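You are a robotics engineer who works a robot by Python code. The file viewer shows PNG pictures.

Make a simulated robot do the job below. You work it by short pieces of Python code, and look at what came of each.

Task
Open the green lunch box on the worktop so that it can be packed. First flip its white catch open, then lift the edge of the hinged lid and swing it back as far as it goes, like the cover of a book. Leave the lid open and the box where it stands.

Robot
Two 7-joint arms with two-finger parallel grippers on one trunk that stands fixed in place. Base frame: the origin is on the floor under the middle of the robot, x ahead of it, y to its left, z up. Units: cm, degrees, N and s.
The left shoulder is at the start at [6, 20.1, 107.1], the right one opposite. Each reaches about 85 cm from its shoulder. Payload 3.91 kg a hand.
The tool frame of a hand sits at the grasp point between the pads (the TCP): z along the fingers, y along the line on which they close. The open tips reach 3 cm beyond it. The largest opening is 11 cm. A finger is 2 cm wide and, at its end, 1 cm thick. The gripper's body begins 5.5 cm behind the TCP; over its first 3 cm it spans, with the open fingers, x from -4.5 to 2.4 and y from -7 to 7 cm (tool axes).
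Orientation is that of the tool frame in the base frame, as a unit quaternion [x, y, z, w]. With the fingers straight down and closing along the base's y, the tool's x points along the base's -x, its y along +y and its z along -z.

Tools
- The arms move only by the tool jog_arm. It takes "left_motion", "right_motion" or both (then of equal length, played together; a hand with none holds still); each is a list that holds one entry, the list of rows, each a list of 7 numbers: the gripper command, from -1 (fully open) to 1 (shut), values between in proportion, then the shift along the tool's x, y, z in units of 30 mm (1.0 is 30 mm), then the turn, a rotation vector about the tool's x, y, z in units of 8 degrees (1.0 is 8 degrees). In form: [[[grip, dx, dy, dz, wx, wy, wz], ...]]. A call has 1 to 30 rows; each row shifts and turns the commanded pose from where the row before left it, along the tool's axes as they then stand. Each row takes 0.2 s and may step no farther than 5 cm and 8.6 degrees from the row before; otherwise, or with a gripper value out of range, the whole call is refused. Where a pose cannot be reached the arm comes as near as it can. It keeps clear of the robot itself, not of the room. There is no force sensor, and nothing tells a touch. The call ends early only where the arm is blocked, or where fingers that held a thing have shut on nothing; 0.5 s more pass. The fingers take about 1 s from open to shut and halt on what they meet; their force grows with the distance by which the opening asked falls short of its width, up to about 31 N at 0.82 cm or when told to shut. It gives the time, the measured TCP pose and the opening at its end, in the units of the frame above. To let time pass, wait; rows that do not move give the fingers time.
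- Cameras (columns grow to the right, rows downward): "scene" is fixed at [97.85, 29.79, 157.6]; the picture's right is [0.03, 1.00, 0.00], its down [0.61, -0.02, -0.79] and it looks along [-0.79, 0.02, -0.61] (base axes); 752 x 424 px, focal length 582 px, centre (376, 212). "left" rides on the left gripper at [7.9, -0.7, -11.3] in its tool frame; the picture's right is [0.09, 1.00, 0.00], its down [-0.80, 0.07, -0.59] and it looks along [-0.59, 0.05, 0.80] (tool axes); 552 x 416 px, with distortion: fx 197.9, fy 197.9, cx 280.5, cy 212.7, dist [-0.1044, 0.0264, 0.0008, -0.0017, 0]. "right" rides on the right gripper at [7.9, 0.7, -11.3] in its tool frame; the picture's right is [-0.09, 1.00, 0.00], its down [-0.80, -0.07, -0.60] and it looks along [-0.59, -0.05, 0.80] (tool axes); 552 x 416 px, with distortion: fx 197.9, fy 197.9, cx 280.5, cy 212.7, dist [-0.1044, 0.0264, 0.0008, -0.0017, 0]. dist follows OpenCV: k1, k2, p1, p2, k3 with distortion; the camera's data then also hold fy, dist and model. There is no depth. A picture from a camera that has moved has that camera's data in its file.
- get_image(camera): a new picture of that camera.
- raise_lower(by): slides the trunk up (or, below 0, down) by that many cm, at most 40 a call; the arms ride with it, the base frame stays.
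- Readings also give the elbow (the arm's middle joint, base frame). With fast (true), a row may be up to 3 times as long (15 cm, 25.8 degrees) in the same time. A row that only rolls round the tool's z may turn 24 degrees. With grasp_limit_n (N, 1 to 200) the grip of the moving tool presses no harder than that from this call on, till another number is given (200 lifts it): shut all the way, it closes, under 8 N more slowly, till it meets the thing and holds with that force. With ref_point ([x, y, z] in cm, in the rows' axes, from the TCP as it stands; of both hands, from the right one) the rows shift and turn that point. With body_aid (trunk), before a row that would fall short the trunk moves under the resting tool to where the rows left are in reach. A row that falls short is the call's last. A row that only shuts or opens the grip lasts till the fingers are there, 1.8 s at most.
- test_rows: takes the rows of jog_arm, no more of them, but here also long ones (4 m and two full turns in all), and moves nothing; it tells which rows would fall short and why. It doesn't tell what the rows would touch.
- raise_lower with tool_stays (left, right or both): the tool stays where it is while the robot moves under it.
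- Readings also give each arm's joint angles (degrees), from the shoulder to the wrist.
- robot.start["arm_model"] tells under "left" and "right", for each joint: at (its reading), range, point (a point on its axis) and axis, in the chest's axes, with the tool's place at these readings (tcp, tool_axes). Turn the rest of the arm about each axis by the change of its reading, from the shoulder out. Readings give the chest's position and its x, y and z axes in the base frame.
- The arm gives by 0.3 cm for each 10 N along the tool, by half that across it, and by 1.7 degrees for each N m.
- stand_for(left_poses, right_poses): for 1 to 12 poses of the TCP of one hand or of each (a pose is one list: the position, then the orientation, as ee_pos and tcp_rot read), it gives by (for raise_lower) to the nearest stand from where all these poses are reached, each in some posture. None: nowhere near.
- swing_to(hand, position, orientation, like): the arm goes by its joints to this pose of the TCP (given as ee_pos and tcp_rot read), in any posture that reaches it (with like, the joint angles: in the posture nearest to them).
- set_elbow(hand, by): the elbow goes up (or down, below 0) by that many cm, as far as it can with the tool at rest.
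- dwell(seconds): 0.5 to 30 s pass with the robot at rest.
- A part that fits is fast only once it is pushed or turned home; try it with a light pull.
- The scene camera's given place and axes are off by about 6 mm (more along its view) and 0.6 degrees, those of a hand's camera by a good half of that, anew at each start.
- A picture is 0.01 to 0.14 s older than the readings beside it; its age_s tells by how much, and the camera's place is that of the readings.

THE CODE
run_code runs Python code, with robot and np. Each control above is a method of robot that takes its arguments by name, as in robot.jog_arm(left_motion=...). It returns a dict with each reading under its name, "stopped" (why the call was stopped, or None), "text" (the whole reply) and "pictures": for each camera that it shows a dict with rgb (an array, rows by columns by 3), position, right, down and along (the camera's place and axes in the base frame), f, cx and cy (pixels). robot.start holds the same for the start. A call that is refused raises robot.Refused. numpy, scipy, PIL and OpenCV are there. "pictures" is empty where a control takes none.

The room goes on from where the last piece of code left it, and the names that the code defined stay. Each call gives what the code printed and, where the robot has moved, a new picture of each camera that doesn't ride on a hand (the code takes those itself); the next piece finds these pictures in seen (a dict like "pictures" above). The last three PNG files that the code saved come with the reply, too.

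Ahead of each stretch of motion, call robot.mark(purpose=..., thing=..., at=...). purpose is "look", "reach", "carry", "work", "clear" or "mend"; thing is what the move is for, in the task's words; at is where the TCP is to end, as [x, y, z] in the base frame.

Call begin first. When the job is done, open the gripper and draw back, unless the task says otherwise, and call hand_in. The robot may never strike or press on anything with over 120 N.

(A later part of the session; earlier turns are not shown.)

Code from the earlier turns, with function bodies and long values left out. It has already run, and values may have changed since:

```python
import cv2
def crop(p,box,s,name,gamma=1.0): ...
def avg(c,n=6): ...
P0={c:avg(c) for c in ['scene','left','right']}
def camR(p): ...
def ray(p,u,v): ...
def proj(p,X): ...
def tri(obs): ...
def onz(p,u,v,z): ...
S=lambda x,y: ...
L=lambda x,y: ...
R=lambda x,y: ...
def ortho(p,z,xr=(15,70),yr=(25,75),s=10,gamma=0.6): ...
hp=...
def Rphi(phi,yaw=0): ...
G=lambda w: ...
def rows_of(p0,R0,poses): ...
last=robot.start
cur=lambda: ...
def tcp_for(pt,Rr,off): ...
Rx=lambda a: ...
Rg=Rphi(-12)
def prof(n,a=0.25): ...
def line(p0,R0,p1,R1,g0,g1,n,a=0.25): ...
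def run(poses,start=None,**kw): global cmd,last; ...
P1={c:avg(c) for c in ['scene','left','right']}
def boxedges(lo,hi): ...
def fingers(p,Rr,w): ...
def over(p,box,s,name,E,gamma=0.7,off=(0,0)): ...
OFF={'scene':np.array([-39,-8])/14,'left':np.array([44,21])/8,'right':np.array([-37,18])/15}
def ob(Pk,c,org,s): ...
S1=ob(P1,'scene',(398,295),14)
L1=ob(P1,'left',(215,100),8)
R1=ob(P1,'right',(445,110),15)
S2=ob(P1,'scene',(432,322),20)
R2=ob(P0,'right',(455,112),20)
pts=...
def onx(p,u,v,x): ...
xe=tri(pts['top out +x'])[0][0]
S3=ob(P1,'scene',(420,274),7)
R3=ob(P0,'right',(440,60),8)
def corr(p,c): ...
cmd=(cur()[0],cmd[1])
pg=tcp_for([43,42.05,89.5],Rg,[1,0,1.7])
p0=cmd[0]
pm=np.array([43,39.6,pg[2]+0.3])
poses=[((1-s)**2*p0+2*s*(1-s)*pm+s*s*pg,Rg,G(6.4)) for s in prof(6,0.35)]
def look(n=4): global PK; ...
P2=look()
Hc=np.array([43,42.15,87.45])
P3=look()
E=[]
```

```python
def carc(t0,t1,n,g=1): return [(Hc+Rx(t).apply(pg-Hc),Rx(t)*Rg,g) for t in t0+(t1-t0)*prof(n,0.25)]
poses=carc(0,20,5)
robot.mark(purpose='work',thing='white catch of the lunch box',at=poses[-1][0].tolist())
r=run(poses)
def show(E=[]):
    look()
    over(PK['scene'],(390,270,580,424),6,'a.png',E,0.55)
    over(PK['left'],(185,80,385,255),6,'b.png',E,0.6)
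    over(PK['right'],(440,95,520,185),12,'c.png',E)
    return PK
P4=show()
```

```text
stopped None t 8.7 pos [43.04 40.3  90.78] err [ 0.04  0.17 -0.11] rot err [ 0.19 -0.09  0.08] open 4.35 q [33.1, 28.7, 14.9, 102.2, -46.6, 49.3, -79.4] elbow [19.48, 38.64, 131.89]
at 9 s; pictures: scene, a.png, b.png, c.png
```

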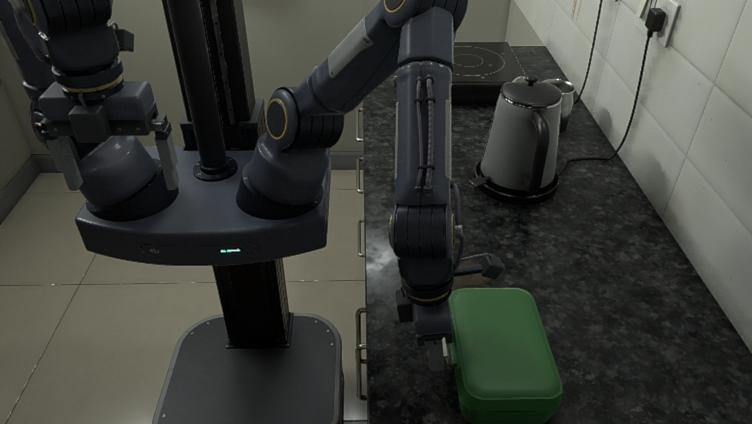

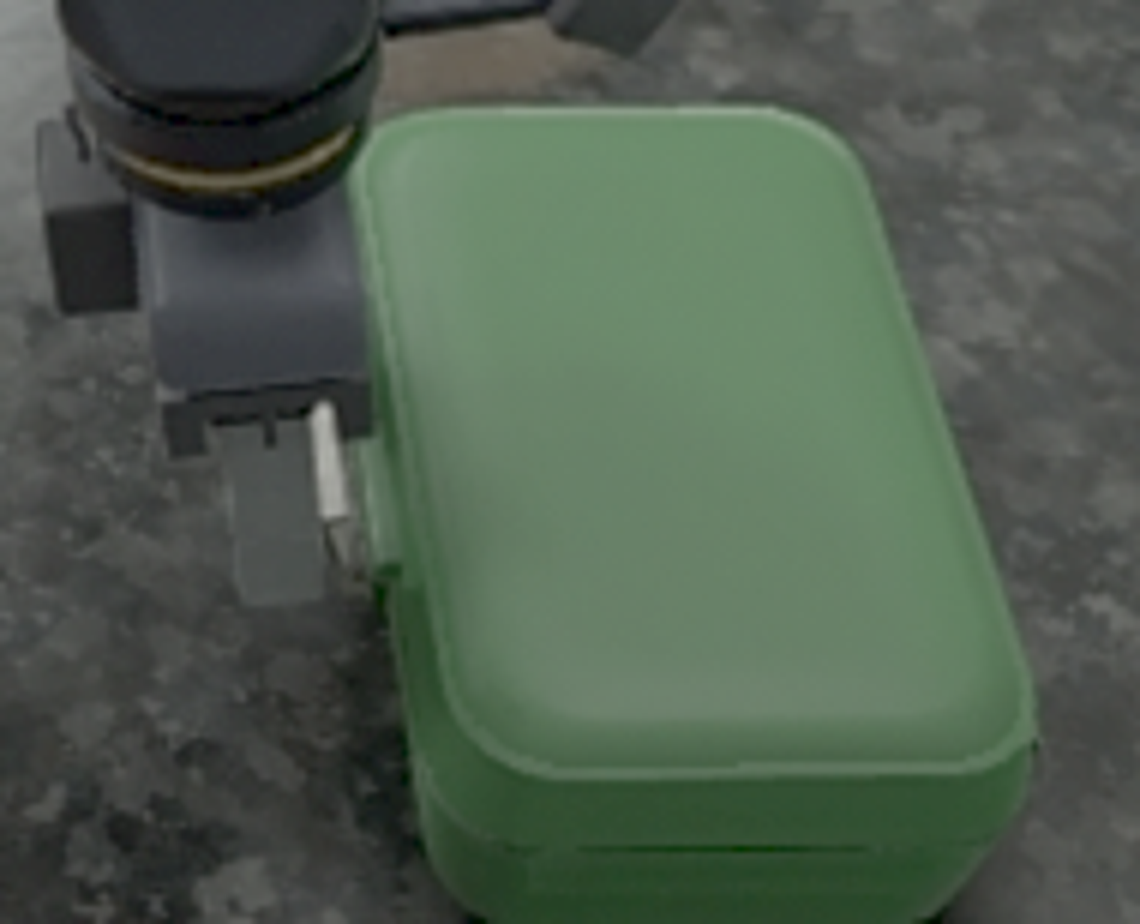

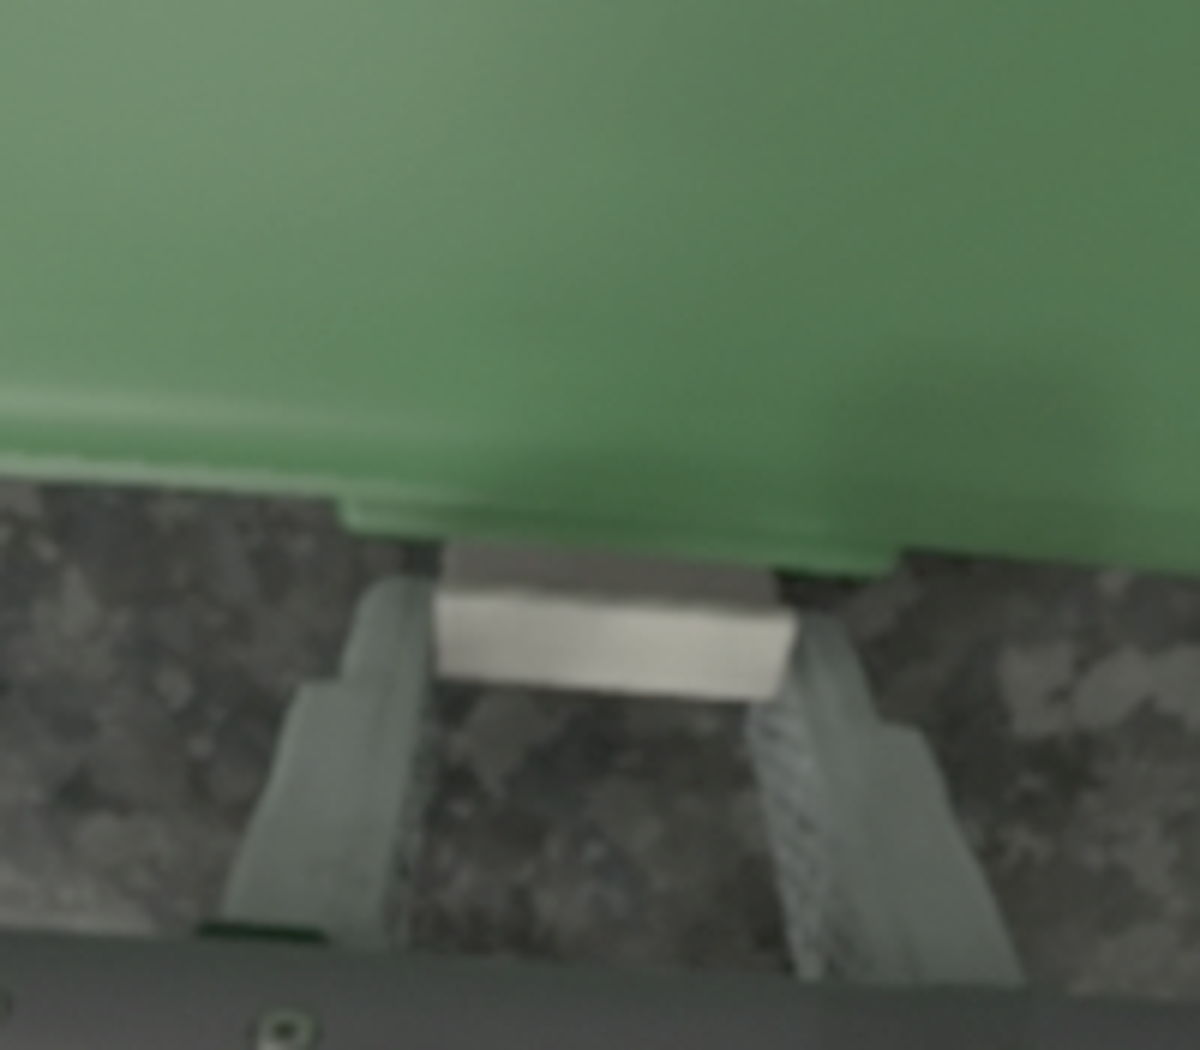

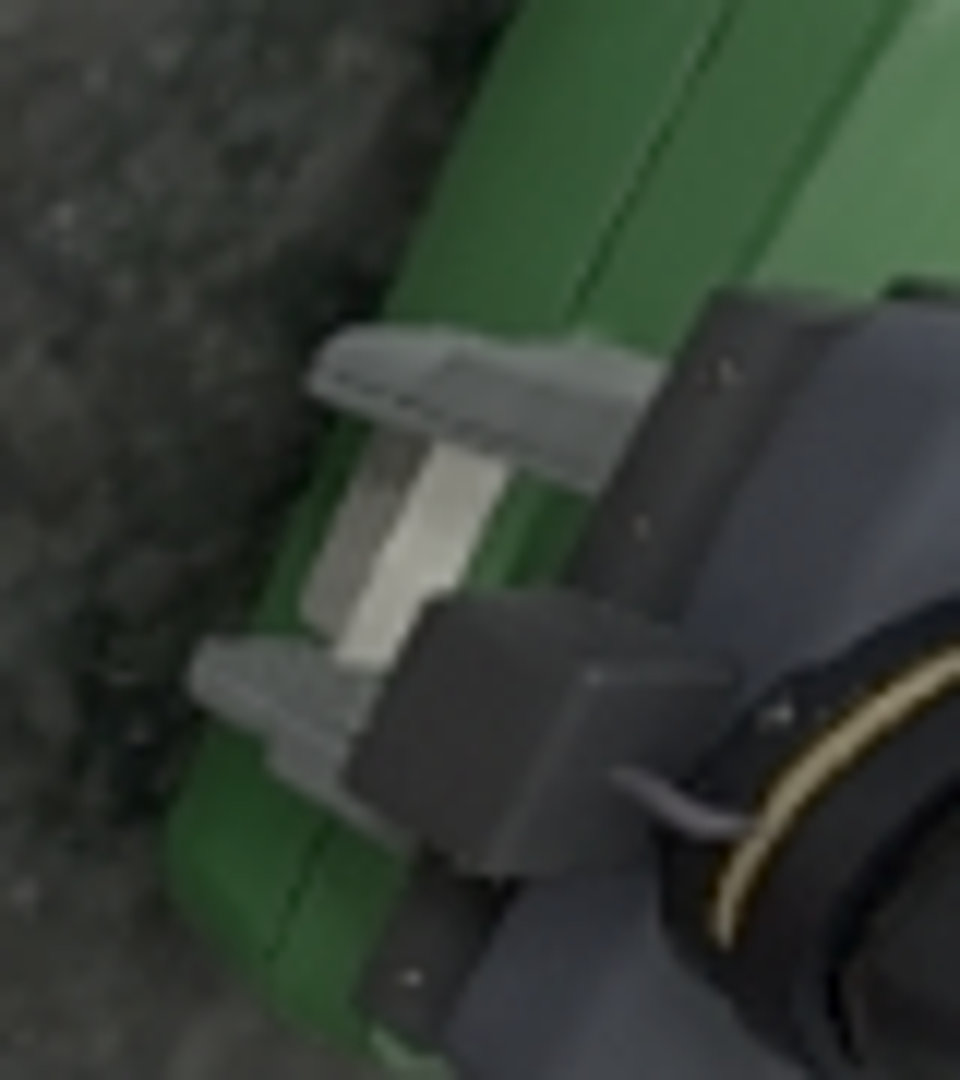

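```python
poses=carc(20,65,8)
robot.mark(purpose='work',thing='white catch of the lunch box',at=poses[-1][0].tolist())
r=run(poses)
P5=show()
```

```text
stopped None t 10.7 pos [43.09 38.5  88.42] err [ 0.09  0.21 -0.03] rot err [-0.09 -0.07 -0.22] open 4.35 q [3.9, 46.6, -2.6, 109.9, -87.7, 70.4, -24.6] elbow [30.1, 29.78, 128.59]
at 11 s; pictures: scene, a.png, b.png, c.png
```

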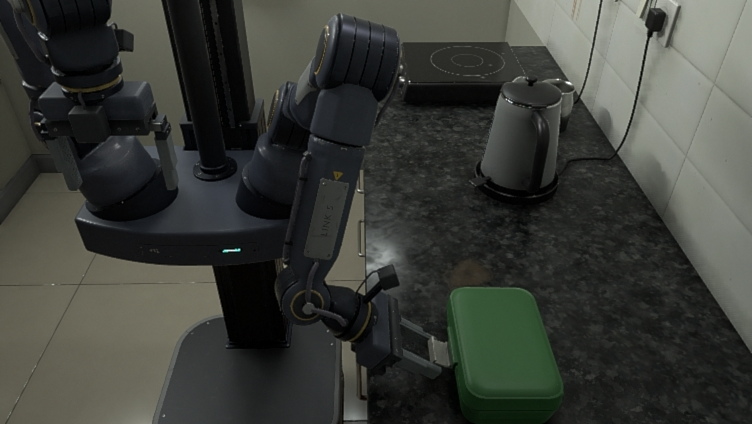

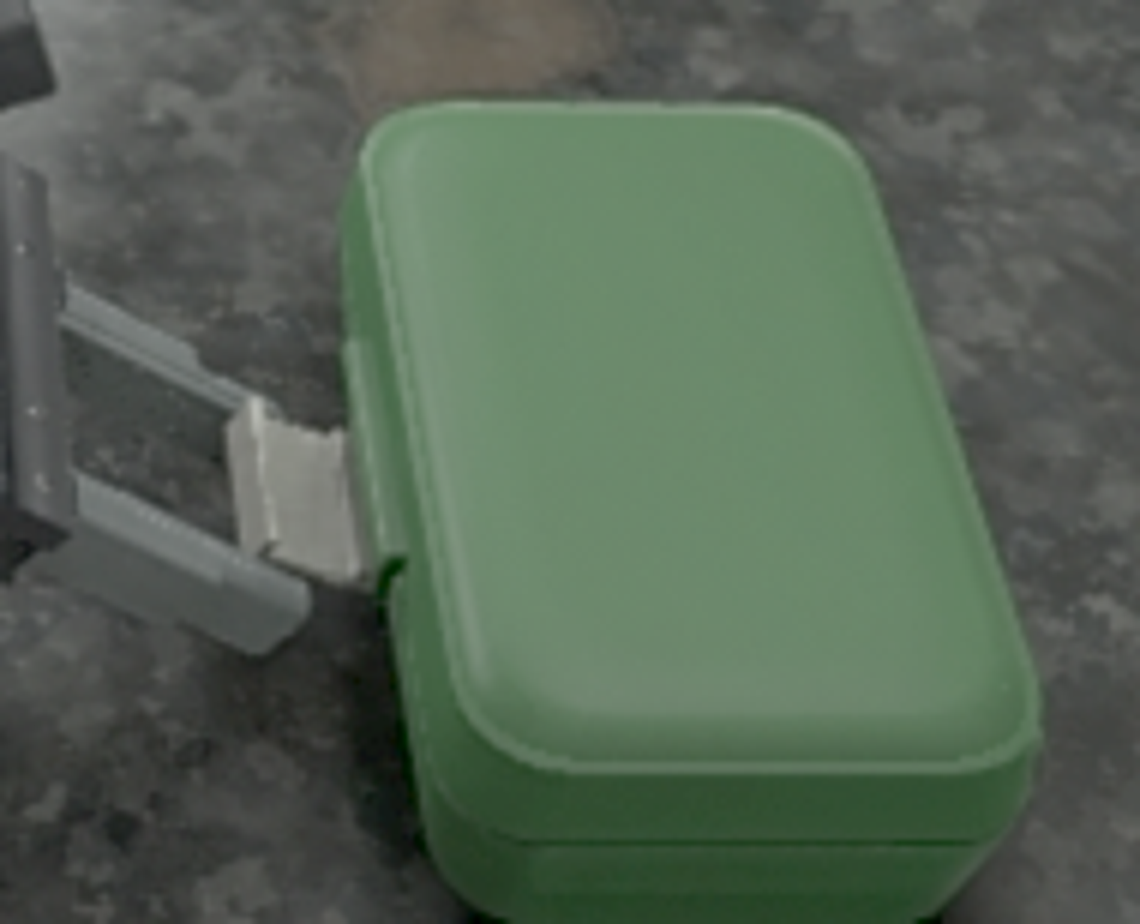

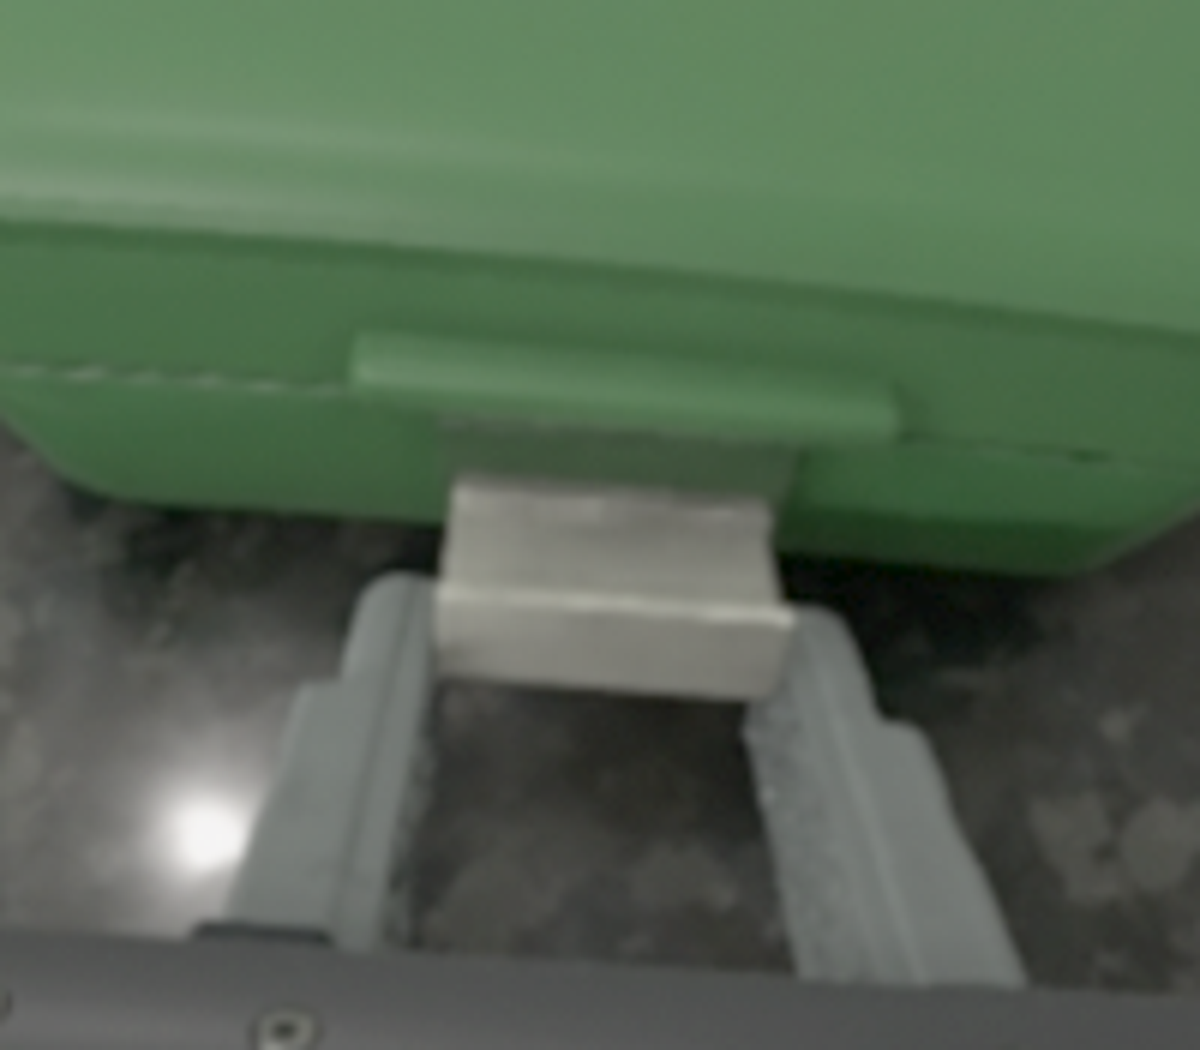

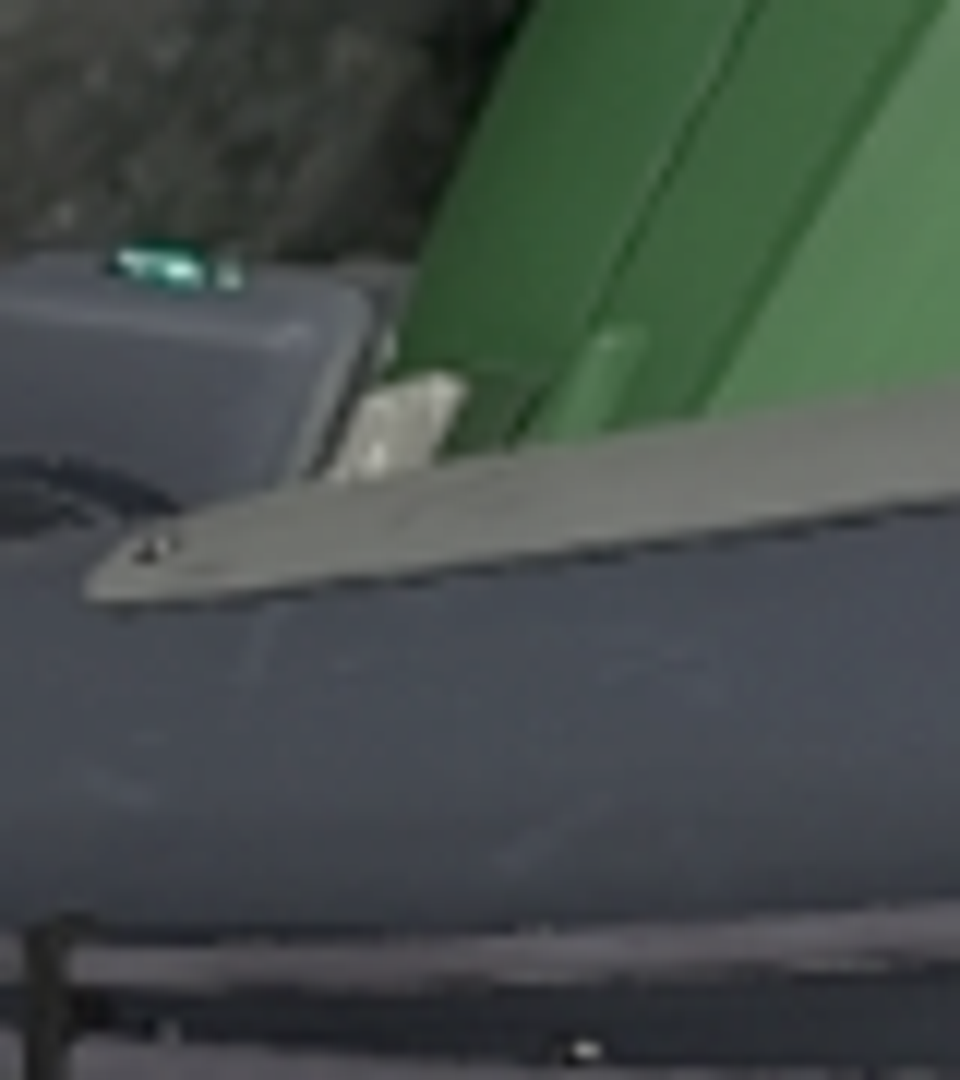

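```python
poses=carc(65,80,4)
print('lowest corner',poses[-1][0]+poses[-1][1].apply([-4.5,0,-5.5]))
robot.mark(purpose='work',thing='white catch of the lunch box',at=poses[-1][0].tolist())
r=run(poses)
robot.mark(purpose='clear',thing='white catch of the lunch box',at=poses[-1][0].tolist())
r=run([(cmd[0],cmd[1],G(8.4))])
P6=show(fingers(*cur(),last['left_opening']))
```

```text
lowest corner [43.   31.38 85.31]
stopped None t 12.1 pos [43.03 38.18 87.43] err [0.03 0.02 0.01] rot err [ 0.21 -0.02 -0.11] open 4.35 q [-1.1, 57.4, -7.6, 107.0, -90.8, 81.2, -15.5] elbow [34.29, 25.63, 124.42]
stopped None t 13.8 pos [42.97 38.3  87.33] err [-0.03  0.14 -0.09] rot err [ 0.21 -0.02 -0.11] open 8.37 q [-1.1, 57.6, -7.6, 106.9, -90.9, 81.2, -15.5] elbow [34.43, 26.2, 124.33]
at 14 s; pictures: scene, a.png, b.png, c.png
```

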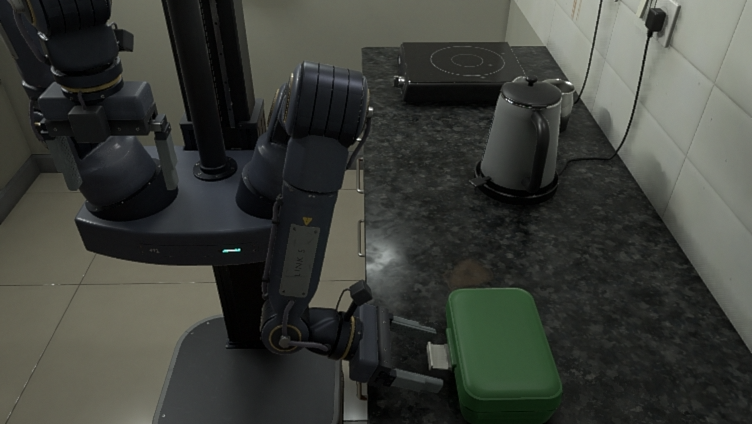

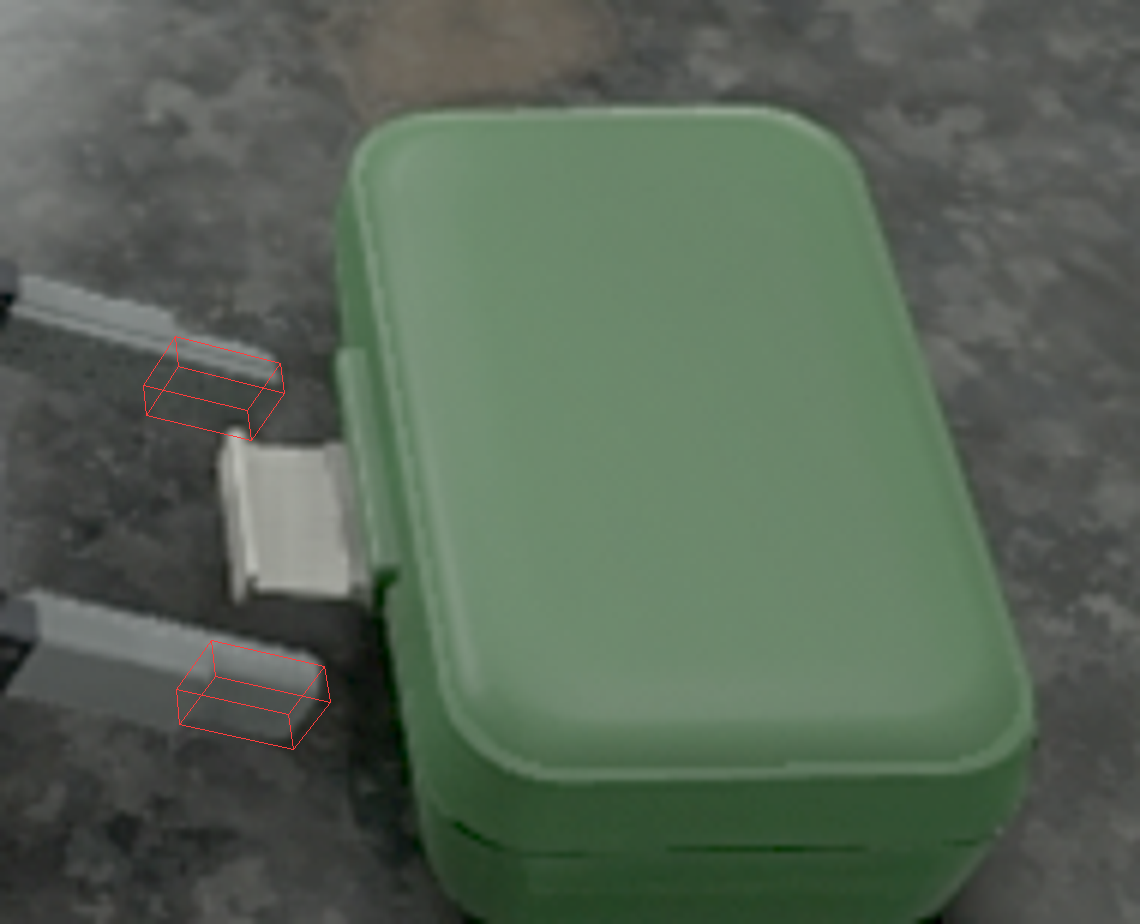

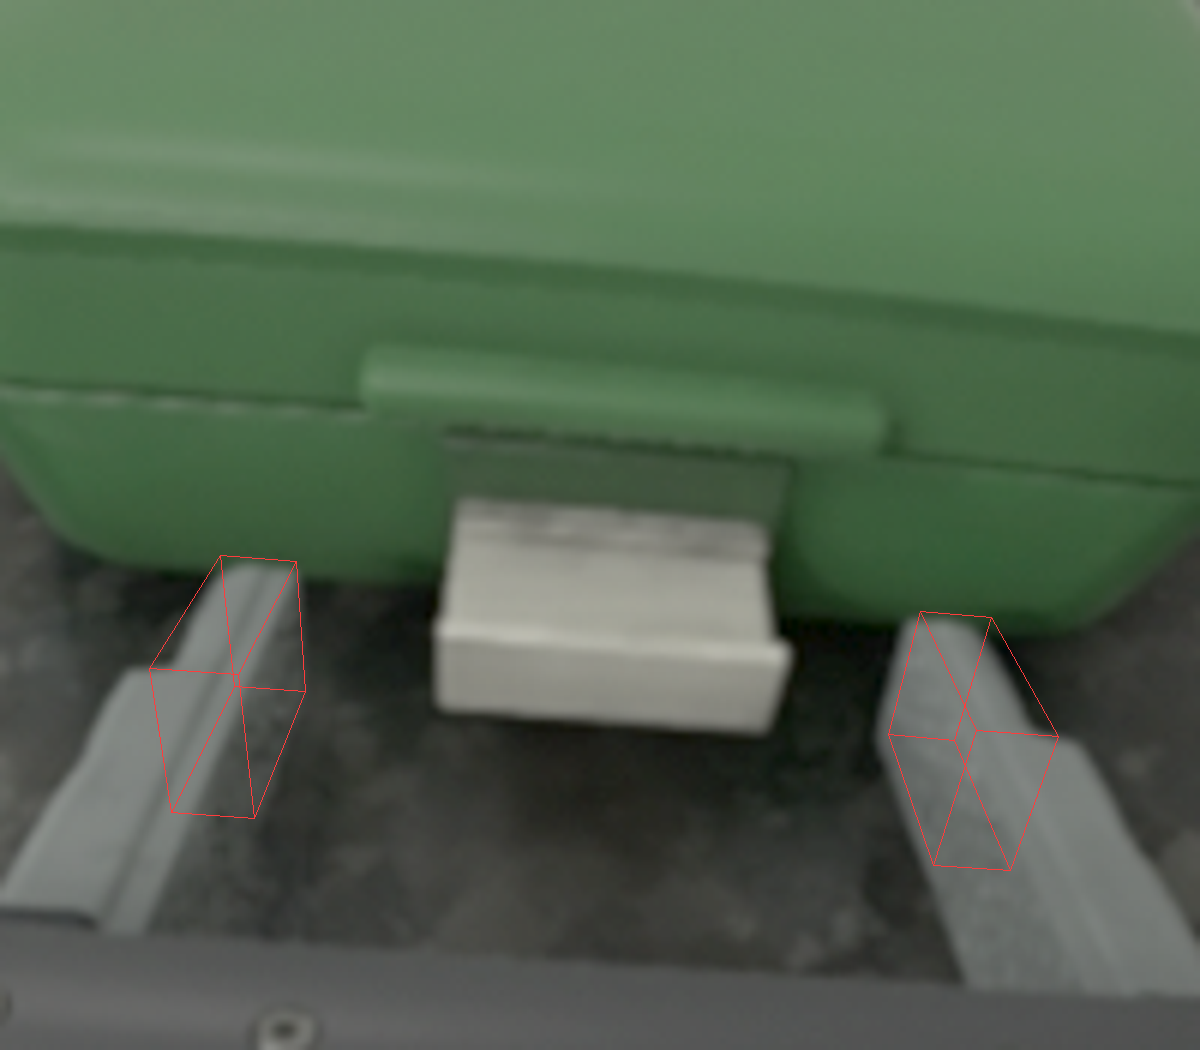

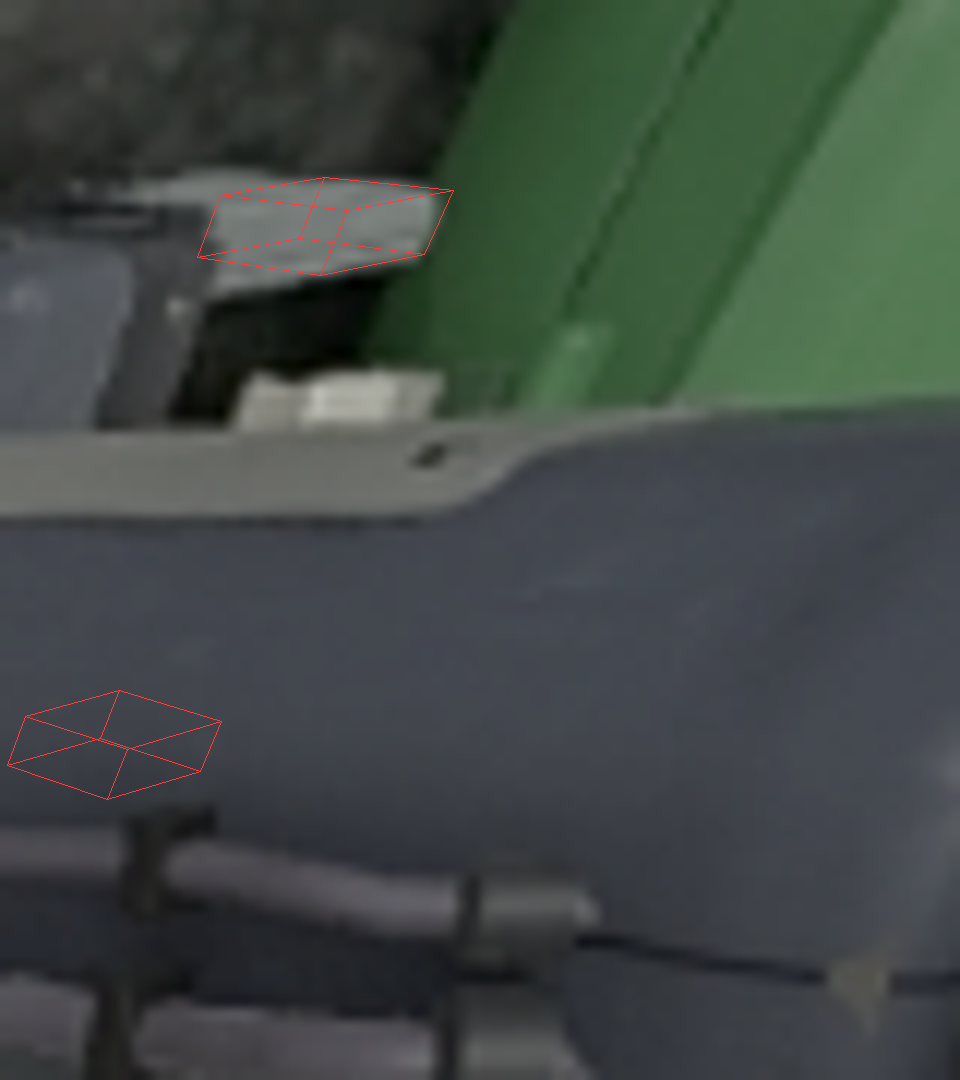

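```python
E=boxedges([39.7,42.4,88.85],[46.3,43.2,89.5])+[np.array([[35,43.2,z],[39,43.2,z]]) for z in (88.7,91.1)]+[np.array([[47,43.2,z],[51,43.2,z]]) for z in (88.7,91.1)]
over(P6['scene'],(420,315,480,385),15,'a.png',E,0.55)
over(P6['left'],(225,110,355,215),9,'b.png',E,0.6)
over(P6['right'],(460,100,510,140),20,'c.png',E)
```

```text
at 14 s; pictures: a.png, b.png, c.png
```

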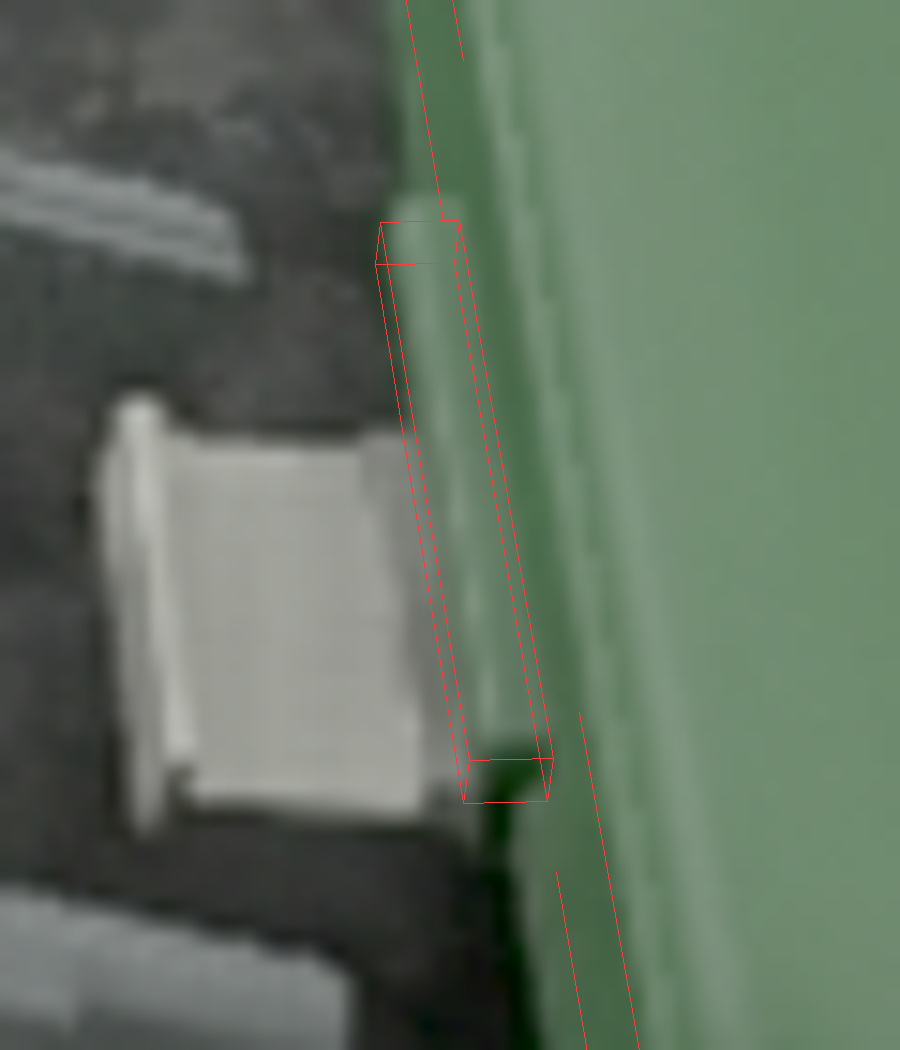

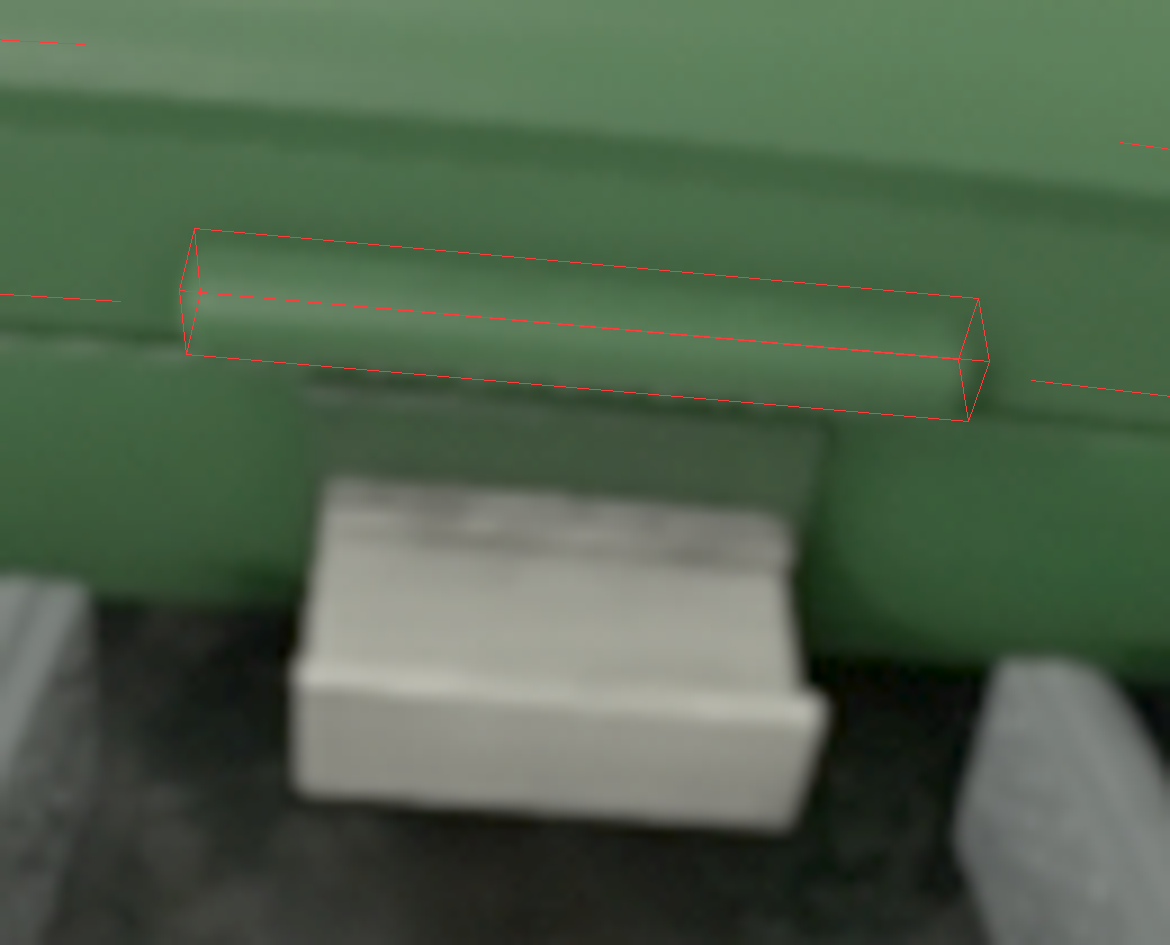

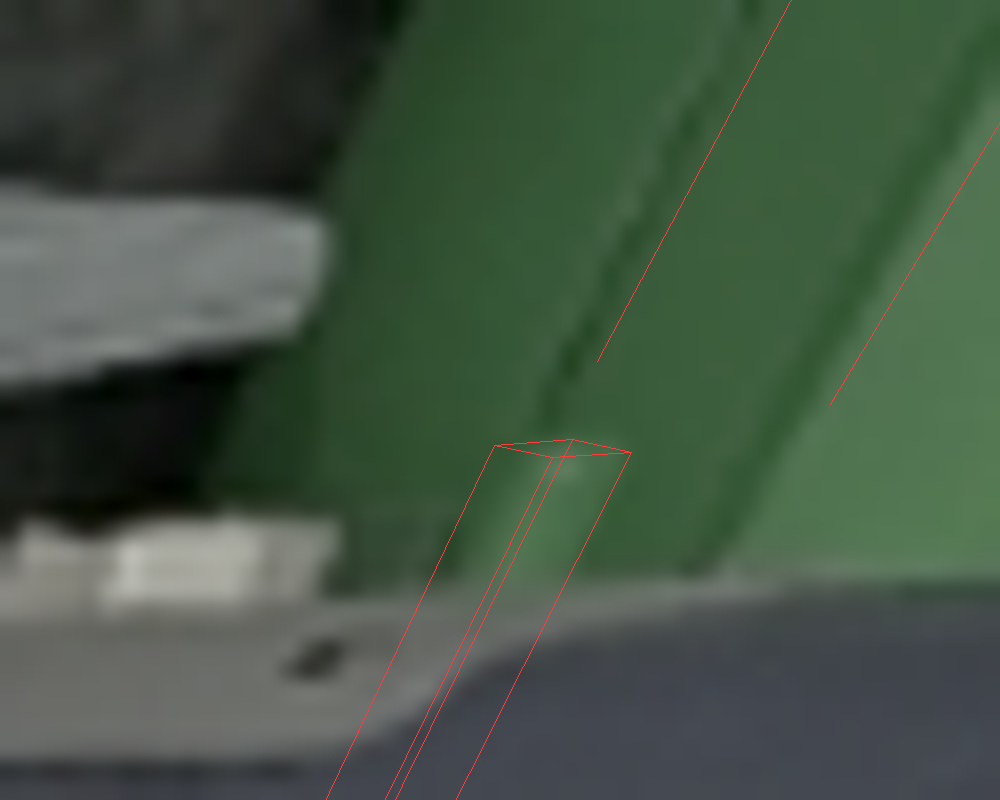

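```python
Rt=Rphi(82); pt=tcp_for([42.98,43.08,89.62],Rt,[1,0,3]); print(pt,'lowest',pt+Rt.apply([-4.5,0,-5.5]))
robot.mark(purpose='reach',thing='edge of the hinged lid',at=pt.tolist())
r=run(line(*cmd,pt,Rt,G(8.4),G(7.8),6,0.35))
def show2(E=[]):
    look()
    over(PK['scene'],(410,305,490,390),12,'a.png',E,0.55)
    over(PK['left'],(205,120,365,230),7,'b.png',E,0.6)
    over(PK['right'],(450,95,520,150),15,'c.png',E)
    return PK
P7=show2(); st7=cur()
```

```text
[42.98 39.97 89.05] lowest [42.98 33.9  85.36]
stopped None t 15.6 pos [43.17 40.06 88.99] err [ 0.19  0.09 -0.06] rot err [-0.2  -0.07 -0.17] open 7.78 q [-3.2, 63.0, -13.3, 104.5, -92.9, 89.4, -12.3] elbow [36.32, 23.8, 122.0]
at 16 s; pictures: scene, a.png, b.png, c.png
```

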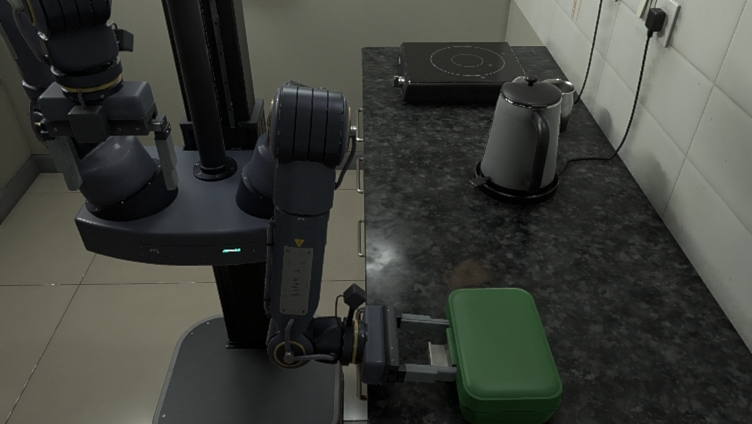

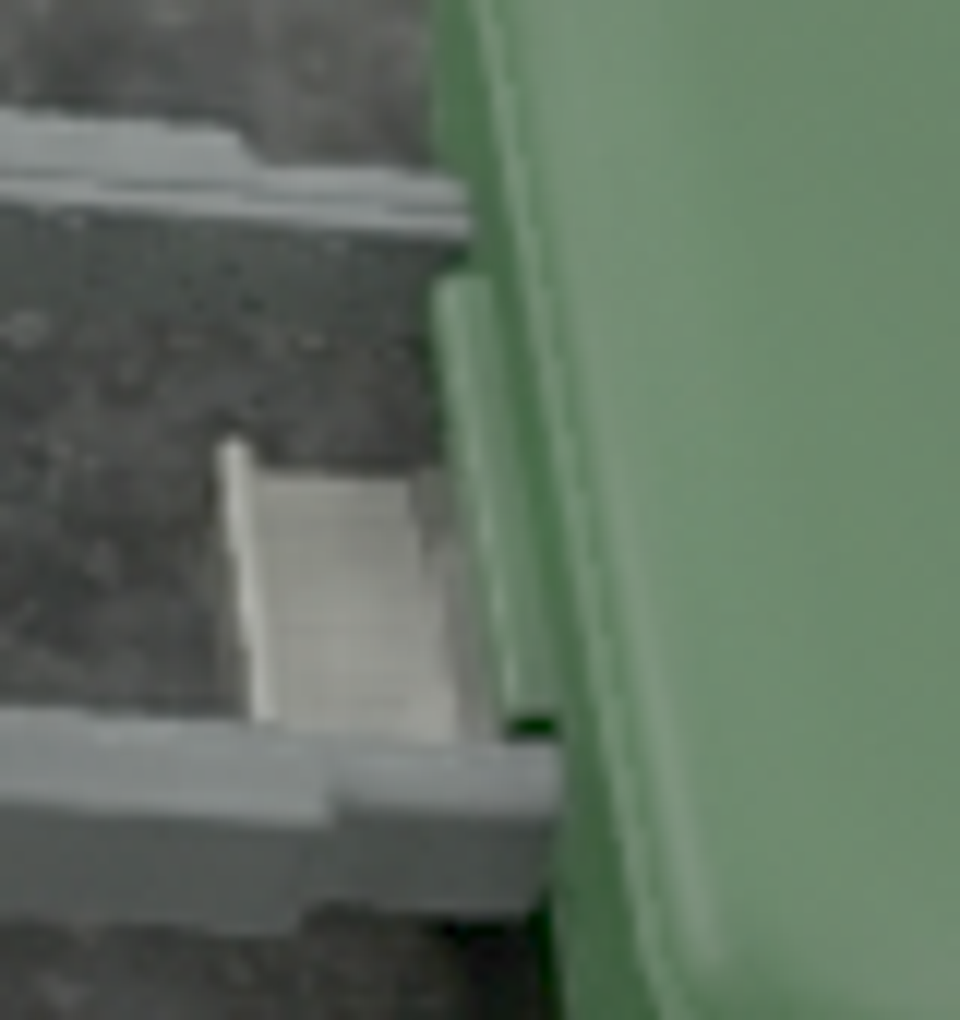

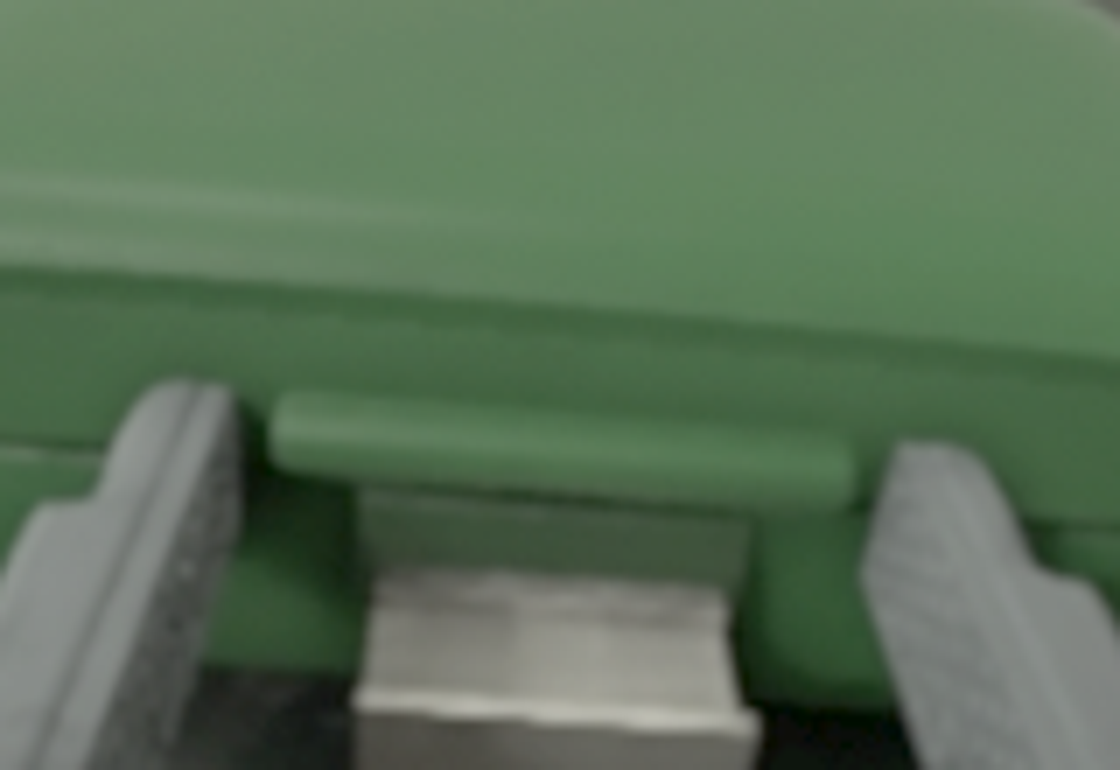

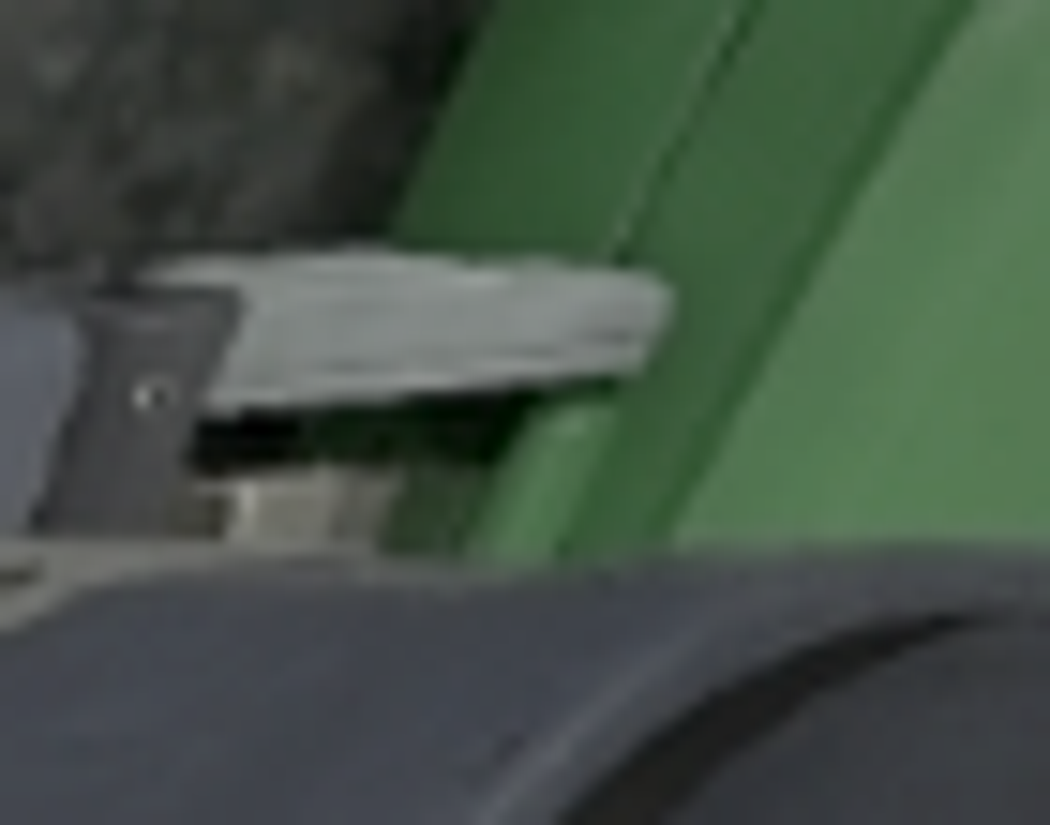

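```python
T=np.array([42.98,42.85,89.07]); offT=Rt.inv().apply(T-pt); print(offT)
Hl=np.array([42.98,56.9,88.45])
from scipy.interpolate import PchipInterpolator
phi_of=PchipInterpolator([0,30,60,90,120,150,180,195],[82,52,24,6,0,0,2,3])
def lpose(al,g=1):
    Rr=Rphi(float(phi_of(al))); return (tcp_for(Hl+Rx(-al).apply(T-Hl),Rr,offT),Rr,g)
def larc(a0,a1,n,g=1): return [lpose(a,g) for a in a0+(a1-a0)*prof(n,0.25)]
print(robot.test_rows(left_motion=[rows_of(*cmd,[lpose(a) for a in range(10,191,10)])])['text'])
robot.mark(purpose='work',thing='edge of the hinged lid',at=lpose(30)[0].tolist())
r=run([(cmd[0],cmd[1],1)],grasp_limit_n=7)
if 6.0<r['left_opening']<7.1:
    r=run(larc(0,30,7))
def show3(E=[]):
    look()
    over(PK['scene'],(410,220,680,424),5,'a.png',E,0.55)
    over(PK['left'],(135,60,435,260),4,'b.png',E,0.6)
    over(PK['right'],(432,50,552,210),6,'c.png',E)
    return PK
P8=show3()
```

```text
[0.42 0.   2.85]
every row is in reach
stopped None t 16.6 pos [43.14 40.01 89.  ] err [ 0.16  0.04 -0.05] rot err [ 0.09 -0.01 -0.11] open 6.99 q [-3.3, 63.2, -13.4, 104.5, -92.8, 89.6, -12.3] elbow [35.89, 23.51, 122.22]
stopped None t 18.3 pos [42.91 42.69 97.27] err [-0.07  0.15 -0.16] rot err [-0.07  0.11 -0.04] open 6.99 q [4.1, 30.9, -4.6, 109.7, -82.9, 69.3, -42.0] elbow [23.39, 31.18, 134.18]
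at 18 s; pictures: scene, a.png, b.png, c.png
```

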